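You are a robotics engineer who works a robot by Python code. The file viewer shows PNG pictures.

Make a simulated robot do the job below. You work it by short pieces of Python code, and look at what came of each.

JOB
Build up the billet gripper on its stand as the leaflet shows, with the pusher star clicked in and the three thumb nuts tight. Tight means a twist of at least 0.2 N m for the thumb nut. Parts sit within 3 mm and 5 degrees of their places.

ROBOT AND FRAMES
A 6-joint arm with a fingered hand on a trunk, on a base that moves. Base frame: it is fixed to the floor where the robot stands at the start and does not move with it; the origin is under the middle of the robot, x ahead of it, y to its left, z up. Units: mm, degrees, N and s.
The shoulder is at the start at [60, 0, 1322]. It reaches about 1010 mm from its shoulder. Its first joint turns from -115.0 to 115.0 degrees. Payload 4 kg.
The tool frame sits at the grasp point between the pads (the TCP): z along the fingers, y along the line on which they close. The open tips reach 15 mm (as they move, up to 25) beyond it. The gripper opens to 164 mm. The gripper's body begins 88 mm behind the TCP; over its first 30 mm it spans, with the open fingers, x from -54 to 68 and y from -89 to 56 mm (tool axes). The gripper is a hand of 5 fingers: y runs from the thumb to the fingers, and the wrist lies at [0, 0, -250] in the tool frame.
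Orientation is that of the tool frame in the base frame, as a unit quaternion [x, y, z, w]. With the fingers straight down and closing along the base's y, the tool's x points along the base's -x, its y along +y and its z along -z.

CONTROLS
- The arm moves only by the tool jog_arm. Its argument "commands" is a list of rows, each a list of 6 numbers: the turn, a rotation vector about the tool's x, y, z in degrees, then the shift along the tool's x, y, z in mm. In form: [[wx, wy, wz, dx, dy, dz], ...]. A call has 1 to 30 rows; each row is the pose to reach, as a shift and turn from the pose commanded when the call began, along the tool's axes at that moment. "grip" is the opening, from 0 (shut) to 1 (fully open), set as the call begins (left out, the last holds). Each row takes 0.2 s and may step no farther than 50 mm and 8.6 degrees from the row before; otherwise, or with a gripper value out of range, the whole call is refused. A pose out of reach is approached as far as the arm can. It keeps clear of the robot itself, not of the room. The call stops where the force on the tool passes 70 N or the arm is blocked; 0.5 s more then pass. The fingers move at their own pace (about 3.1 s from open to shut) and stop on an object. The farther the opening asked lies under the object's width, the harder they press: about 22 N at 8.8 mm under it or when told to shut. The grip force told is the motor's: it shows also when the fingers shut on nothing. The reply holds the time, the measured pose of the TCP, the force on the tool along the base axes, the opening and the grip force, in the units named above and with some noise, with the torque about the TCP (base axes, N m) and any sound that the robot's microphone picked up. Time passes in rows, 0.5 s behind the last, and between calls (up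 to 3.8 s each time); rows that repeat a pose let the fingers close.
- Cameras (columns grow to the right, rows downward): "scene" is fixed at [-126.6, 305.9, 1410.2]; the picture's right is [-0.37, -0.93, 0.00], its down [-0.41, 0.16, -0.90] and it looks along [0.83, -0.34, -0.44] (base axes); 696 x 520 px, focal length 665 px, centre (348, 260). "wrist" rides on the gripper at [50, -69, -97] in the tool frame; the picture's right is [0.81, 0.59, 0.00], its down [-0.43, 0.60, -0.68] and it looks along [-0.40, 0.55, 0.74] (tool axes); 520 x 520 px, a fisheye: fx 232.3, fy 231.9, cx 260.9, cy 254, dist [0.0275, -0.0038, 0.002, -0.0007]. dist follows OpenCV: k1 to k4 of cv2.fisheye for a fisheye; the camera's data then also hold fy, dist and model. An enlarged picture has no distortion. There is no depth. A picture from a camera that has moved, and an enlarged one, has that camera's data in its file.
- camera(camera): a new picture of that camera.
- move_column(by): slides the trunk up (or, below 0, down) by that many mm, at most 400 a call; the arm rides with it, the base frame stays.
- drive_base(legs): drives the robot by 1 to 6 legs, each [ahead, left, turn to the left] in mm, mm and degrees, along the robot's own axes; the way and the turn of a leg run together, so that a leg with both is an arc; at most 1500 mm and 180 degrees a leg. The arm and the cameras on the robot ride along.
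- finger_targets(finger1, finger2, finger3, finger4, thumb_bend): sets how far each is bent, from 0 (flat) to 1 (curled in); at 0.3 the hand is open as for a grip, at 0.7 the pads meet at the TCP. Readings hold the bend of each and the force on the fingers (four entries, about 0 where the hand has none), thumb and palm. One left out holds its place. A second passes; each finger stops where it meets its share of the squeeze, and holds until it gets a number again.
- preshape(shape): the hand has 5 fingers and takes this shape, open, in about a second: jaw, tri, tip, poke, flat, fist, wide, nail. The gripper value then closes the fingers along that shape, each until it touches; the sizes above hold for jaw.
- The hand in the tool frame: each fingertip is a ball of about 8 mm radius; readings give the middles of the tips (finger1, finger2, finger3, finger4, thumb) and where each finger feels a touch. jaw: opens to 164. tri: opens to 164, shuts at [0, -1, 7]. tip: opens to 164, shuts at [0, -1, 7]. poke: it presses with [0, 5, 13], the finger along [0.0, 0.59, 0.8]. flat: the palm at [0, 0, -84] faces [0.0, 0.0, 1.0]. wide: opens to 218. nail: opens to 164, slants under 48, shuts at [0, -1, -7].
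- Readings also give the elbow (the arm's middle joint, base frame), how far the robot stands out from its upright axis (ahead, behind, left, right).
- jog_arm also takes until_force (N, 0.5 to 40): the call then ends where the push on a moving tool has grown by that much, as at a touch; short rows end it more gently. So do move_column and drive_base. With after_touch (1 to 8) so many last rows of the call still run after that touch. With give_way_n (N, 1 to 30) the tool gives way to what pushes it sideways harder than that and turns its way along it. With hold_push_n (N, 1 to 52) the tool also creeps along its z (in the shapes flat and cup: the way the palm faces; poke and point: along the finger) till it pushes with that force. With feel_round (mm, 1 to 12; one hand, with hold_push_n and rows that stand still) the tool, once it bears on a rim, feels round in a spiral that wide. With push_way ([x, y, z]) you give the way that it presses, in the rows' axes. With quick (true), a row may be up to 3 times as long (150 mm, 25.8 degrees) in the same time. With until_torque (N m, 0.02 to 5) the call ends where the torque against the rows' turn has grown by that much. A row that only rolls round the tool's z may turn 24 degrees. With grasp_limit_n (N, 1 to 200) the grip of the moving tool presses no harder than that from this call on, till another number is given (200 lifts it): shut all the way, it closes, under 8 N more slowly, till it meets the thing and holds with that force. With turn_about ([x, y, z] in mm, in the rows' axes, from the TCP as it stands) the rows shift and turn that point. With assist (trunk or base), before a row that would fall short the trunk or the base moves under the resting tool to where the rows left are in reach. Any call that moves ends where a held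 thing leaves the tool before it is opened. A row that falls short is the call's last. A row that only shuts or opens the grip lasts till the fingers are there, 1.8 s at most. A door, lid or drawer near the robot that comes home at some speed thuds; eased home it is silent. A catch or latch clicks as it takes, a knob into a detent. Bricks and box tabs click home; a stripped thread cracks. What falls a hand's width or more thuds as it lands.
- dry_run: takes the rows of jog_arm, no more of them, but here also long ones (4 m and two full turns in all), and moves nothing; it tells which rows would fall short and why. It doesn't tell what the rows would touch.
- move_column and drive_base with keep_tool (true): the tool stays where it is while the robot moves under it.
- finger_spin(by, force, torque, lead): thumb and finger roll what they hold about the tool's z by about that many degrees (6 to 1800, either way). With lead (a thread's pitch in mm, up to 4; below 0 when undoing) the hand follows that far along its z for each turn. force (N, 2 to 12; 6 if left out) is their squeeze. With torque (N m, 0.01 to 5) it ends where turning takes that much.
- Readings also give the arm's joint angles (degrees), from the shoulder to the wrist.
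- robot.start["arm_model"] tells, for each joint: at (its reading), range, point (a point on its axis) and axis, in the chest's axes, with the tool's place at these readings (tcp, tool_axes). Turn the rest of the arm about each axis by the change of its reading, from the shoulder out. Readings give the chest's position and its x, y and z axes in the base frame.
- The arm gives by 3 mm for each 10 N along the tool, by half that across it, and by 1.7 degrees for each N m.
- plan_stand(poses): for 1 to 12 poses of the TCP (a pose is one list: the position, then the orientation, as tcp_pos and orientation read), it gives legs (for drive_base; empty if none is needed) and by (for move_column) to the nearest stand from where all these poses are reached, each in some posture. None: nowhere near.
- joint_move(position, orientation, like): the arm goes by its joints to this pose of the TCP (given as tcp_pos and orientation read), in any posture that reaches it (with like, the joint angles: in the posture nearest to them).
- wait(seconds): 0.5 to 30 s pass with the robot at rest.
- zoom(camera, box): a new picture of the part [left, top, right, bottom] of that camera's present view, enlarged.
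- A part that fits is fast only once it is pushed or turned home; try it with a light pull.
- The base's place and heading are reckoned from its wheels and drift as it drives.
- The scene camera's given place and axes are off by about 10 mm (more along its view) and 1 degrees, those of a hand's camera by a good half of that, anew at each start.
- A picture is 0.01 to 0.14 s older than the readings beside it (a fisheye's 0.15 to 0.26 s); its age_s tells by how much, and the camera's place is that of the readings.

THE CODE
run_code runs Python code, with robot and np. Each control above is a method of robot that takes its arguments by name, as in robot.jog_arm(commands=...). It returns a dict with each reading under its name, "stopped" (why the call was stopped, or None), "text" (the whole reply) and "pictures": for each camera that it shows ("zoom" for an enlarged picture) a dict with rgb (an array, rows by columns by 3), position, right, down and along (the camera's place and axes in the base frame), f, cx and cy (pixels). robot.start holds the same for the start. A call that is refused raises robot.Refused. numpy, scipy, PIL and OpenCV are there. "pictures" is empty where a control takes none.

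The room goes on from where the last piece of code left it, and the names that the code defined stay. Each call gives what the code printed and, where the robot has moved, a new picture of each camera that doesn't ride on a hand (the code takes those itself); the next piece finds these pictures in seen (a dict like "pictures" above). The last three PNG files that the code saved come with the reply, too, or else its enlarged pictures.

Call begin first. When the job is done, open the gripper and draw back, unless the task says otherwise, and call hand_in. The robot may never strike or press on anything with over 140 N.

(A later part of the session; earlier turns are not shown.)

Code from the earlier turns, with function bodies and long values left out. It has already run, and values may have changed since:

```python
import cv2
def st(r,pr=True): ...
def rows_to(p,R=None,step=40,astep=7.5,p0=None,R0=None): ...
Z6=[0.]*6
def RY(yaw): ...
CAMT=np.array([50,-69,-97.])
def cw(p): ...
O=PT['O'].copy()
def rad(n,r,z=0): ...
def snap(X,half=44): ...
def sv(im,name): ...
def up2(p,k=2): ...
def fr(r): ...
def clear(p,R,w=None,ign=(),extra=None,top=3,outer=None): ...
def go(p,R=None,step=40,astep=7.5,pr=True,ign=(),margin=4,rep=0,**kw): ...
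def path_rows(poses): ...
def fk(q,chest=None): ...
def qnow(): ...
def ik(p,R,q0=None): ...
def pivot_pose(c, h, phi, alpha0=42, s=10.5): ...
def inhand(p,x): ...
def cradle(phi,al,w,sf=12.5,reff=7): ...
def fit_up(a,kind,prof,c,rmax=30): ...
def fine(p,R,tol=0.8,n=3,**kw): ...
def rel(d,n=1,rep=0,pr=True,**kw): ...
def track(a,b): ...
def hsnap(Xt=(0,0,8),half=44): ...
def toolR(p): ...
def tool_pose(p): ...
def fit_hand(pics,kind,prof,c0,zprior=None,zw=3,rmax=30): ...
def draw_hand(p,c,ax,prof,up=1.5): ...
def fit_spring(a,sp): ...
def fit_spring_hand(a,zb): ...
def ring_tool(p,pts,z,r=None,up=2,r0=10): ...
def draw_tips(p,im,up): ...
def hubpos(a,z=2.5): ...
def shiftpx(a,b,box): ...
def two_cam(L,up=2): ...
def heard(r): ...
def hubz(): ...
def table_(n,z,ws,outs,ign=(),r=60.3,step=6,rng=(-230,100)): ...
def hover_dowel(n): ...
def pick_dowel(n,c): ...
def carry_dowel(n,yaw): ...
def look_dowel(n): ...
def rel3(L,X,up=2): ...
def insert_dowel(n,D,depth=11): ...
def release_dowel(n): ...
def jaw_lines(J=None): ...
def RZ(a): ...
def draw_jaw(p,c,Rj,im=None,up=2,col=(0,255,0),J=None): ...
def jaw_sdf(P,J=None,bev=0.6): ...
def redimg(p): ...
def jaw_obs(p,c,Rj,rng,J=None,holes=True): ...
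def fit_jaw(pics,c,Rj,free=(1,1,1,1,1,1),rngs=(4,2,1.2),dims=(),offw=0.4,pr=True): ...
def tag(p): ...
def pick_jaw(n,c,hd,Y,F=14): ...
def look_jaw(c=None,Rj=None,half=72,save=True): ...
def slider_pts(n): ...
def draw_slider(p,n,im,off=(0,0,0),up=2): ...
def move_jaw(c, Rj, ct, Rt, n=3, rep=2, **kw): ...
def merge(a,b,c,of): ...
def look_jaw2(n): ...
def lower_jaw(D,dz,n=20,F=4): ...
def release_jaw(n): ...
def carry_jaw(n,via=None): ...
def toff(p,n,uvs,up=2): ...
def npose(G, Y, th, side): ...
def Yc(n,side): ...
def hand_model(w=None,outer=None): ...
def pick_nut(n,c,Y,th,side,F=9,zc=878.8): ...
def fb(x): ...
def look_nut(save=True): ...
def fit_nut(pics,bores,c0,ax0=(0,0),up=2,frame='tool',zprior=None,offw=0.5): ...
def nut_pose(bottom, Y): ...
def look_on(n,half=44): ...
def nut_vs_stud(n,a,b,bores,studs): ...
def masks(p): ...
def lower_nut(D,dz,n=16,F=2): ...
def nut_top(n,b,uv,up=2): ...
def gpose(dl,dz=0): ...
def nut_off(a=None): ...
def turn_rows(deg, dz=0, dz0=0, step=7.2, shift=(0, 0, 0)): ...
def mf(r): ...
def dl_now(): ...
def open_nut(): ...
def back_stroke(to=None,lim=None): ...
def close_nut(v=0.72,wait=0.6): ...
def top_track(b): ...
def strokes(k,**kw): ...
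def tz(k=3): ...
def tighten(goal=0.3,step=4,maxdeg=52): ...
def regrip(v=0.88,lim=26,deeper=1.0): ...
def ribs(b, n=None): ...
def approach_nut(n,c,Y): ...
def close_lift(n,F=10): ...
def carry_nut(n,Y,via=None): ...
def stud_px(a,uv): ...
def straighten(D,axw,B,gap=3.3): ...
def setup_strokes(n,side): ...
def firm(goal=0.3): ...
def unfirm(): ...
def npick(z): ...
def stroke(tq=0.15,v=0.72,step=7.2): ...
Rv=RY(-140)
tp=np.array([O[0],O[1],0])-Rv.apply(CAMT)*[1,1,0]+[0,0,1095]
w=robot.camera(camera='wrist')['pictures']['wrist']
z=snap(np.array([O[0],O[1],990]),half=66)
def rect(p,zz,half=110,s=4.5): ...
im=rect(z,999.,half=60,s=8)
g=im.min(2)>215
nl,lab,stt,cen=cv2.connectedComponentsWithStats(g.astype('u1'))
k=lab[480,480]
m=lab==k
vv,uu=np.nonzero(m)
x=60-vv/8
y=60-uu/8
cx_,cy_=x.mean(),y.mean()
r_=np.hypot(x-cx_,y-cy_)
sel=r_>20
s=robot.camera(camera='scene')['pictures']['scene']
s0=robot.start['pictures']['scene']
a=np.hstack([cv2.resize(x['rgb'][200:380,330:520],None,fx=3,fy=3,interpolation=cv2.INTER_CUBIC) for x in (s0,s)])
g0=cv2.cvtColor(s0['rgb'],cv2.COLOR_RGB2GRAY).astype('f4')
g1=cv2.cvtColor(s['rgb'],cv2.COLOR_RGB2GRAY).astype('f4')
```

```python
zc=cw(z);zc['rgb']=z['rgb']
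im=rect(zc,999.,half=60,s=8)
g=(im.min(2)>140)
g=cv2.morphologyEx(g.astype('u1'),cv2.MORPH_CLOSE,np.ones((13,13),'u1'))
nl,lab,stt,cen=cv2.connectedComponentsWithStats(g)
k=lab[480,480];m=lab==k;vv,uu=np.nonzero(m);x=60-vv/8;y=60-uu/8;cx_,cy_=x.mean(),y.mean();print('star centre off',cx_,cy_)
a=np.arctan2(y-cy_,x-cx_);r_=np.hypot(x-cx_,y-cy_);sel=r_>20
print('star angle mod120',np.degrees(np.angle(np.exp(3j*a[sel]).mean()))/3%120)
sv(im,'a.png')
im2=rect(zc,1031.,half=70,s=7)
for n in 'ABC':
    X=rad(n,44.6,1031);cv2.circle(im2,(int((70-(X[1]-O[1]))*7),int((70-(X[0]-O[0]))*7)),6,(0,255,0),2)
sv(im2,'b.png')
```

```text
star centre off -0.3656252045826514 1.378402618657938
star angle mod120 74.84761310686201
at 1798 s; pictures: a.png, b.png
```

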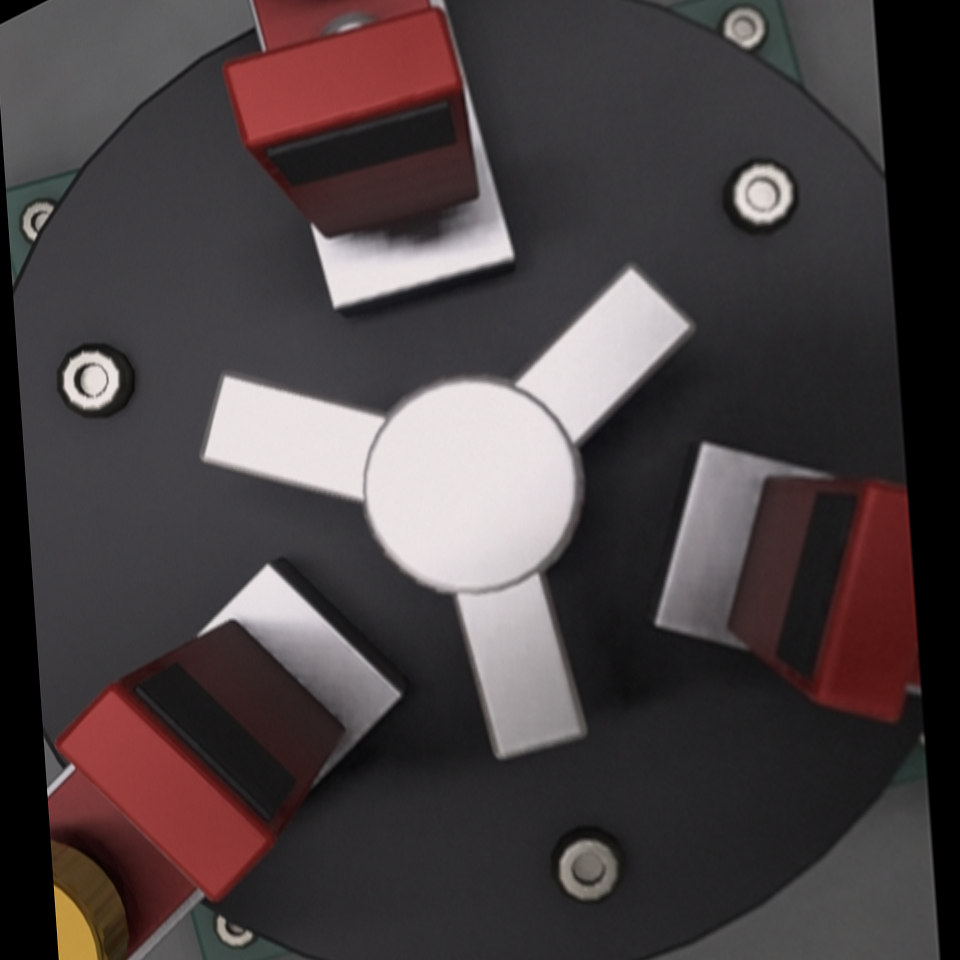

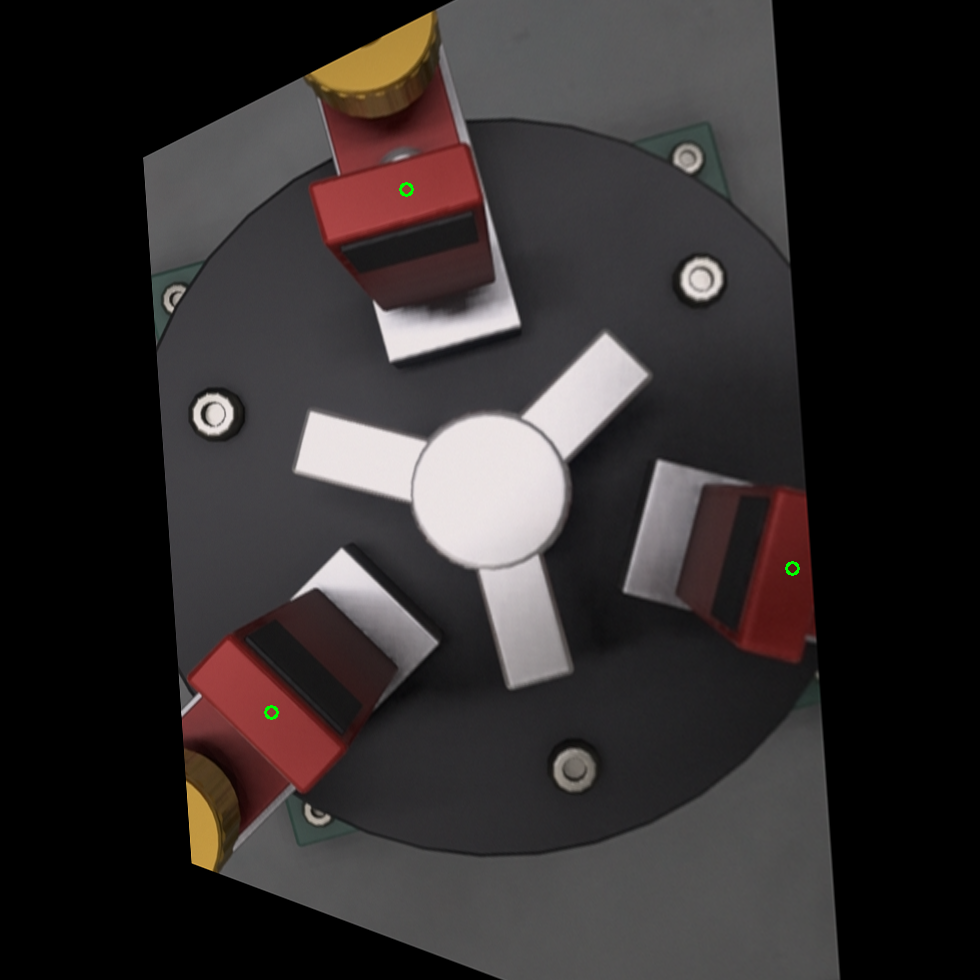

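```python
T=[600,80,1110]
print(robot.dry_run(commands=rows_to(np.array(T,float),RY(-100),40,7.5))['text'])
go(T,RY(-100))
r=st(robot.jog_arm(commands=[Z6]*10,grip=1.0));fr(r)
a=robot.zoom(camera='scene',box=[365,85,570,265])['pictures']['zoom'];sv(up2(a,1.6),'a.png')
b=robot.zoom(camera='scene',box=[470,180,570,245])['pictures']['zoom'];sv(up2(b,1.5),'b.png')
c=robot.zoom(camera='scene',box=[375,208,505,310])['pictures']['zoom'];sv(up2(c,1.6),'c.png')
```

```text
every row is in reach
fingertips at the last pose, as now bent (base frame): [[586.0, 169.0, 1108.0], [624.0, 92.0, 1106.0], [618.0, 58.0, 1106.0], [544.0, -24.0, 1123.0], [572.0, 84.0, 1107.0]]
t 1800.4 stop None pos [599.0, 79.6, 1113.1] q [0.765, 0.644, 0.0, -0.003] F [0.5, 0.4, 0.3] T [0.01, 0.01, 0.01] w 71.0 ff 0.1
t 1804.6 stop None pos [598.6, 79.3, 1113.4] q [0.765, 0.644, 0.0, -0.003] F [0.5, -0.2, 1.0] T [0.0, 0.0, 0.03] w 163.4 ff 0.1
{'bend': [0.0, 0.3, 0.3, 0.0, 0.3], 'finger forces': [0.1, 0.0, 0.0, 0.0, 0.0, 0.1], 'fingertips': [[112.8, -36.8, -11.9], [53.3, 73.3, 5.3], [-53.8, 72.6, 7.1], [-113.3, -37.1, -11.3], [-0.3, -90.0, 6.5]], 'touch': None}
at 1805 s; pictures: scene, a.png, b.png, c.png
```

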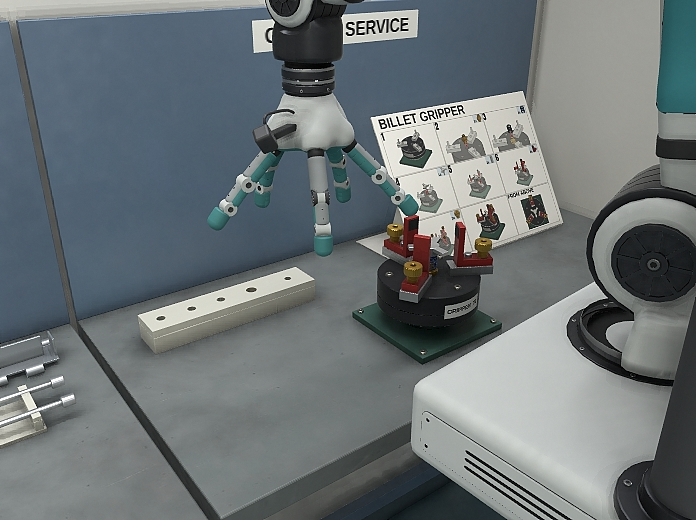

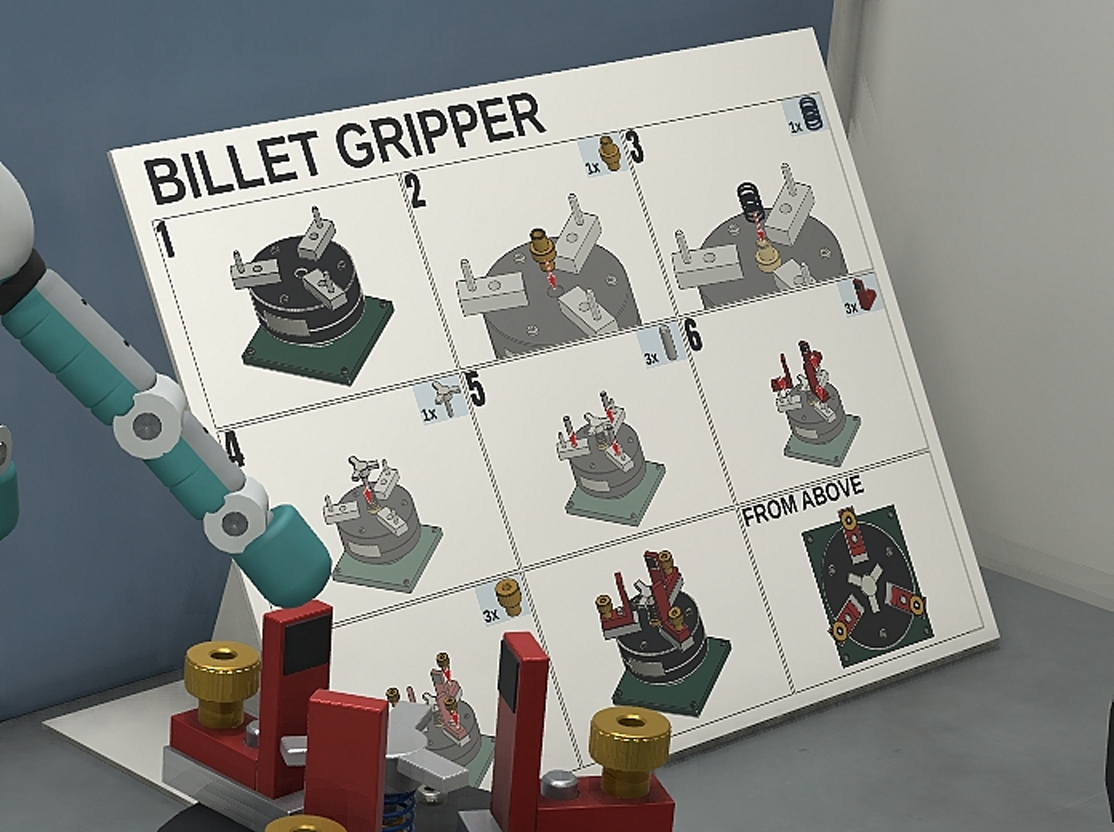

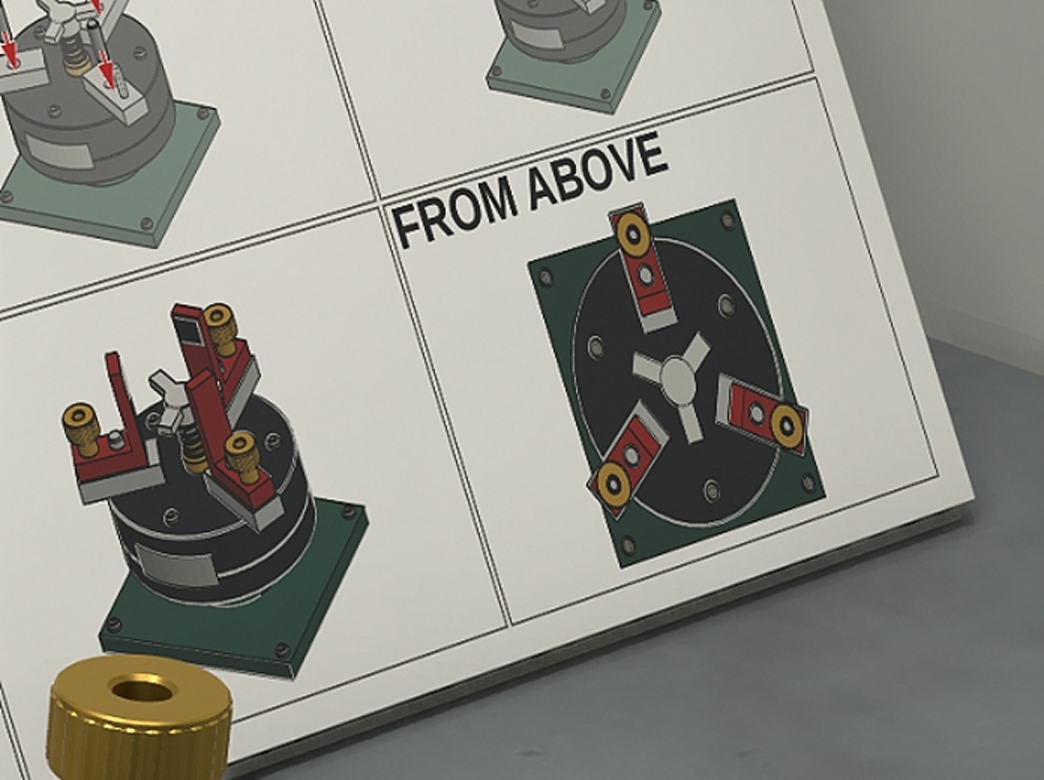

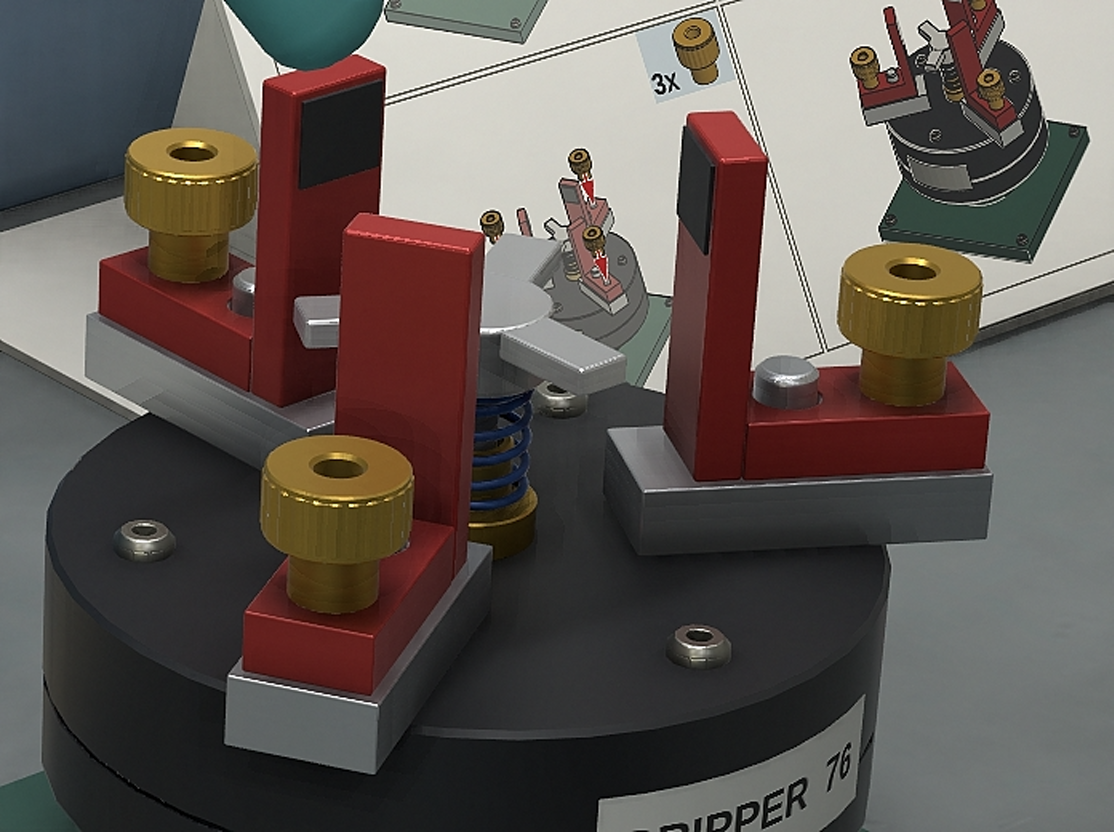

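```python
T=np.array([570,170,1130.])
print(robot.dry_run(commands=rows_to(T,RY(-100),40,7.5))['text'])
print(clear(T,RY(-100),None,[],top=3))
go(T,RY(-100))
r=st(robot.wait(seconds=3));print(heard(r))
c=robot.zoom(camera='scene',box=[345,200,520,370])['pictures']['zoom'];sv(up2(c,1.5),'c.png')
```

```text
every row is in reach
fingertips at the last pose, as now bent (base frame): [[553.0, 288.0, 1141.0], [651.0, 209.0, 1124.0], [633.0, 105.0, 1123.0], [514.0, 65.0, 1141.0], [481.0, 185.0, 1124.0]]
[(200.7, 'NB'), (212.6, 'chest'), (213.1, 'JB')]
t 1805.7 stop None pos [569.3, 170.1, 1131.3] q [0.766, 0.643, -0.002, 0.0] F [-0.3, 0.1, -0.2] T [0.04, -0.01, 0.0] w 163.5 ff 0.1
t 1808.7 stop None pos [569.4, 170.2, 1131.4] q [0.766, 0.643, 0.0, -0.002] F [0.2, -0.6, 0.2] T [-0.01, -0.01, 0.02] w 163.5 ff 0.0
[]
at 1809 s; pictures: scene, c.png
```

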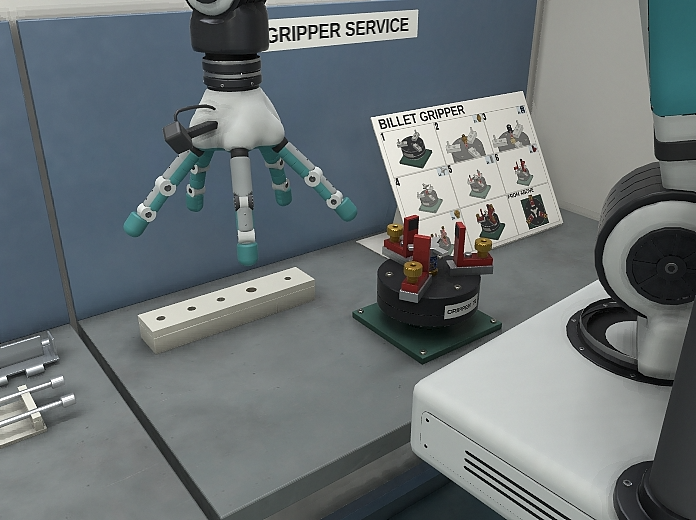

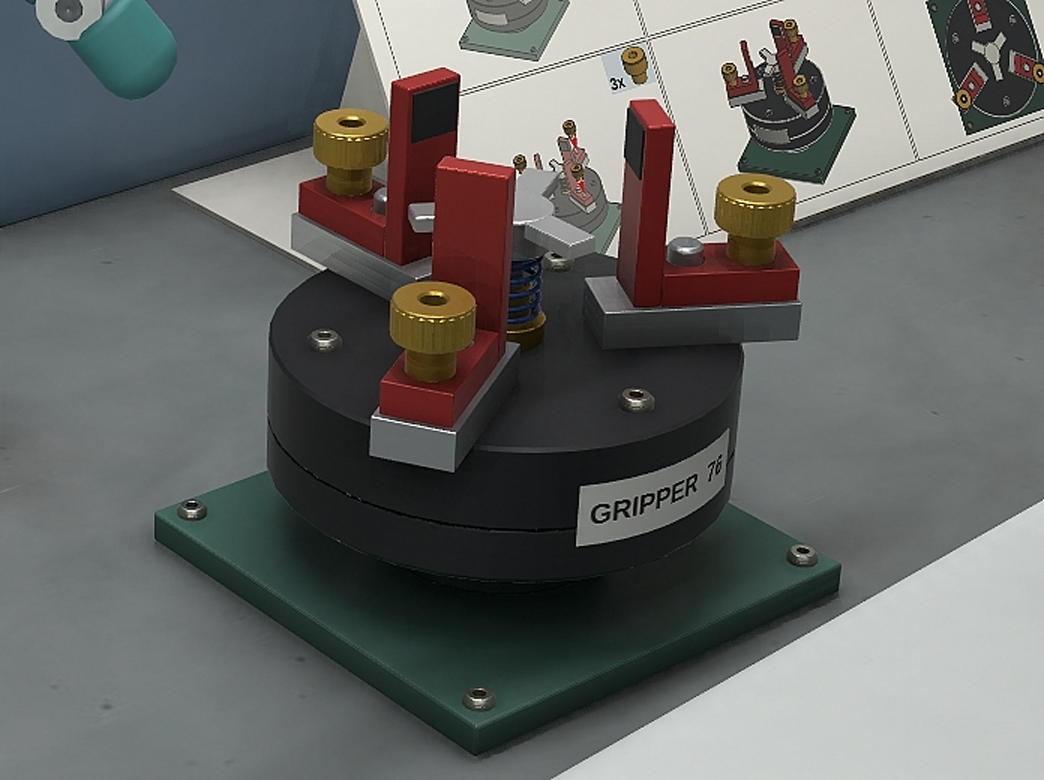

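Request:
hand_in()

```text
Handed in.
```

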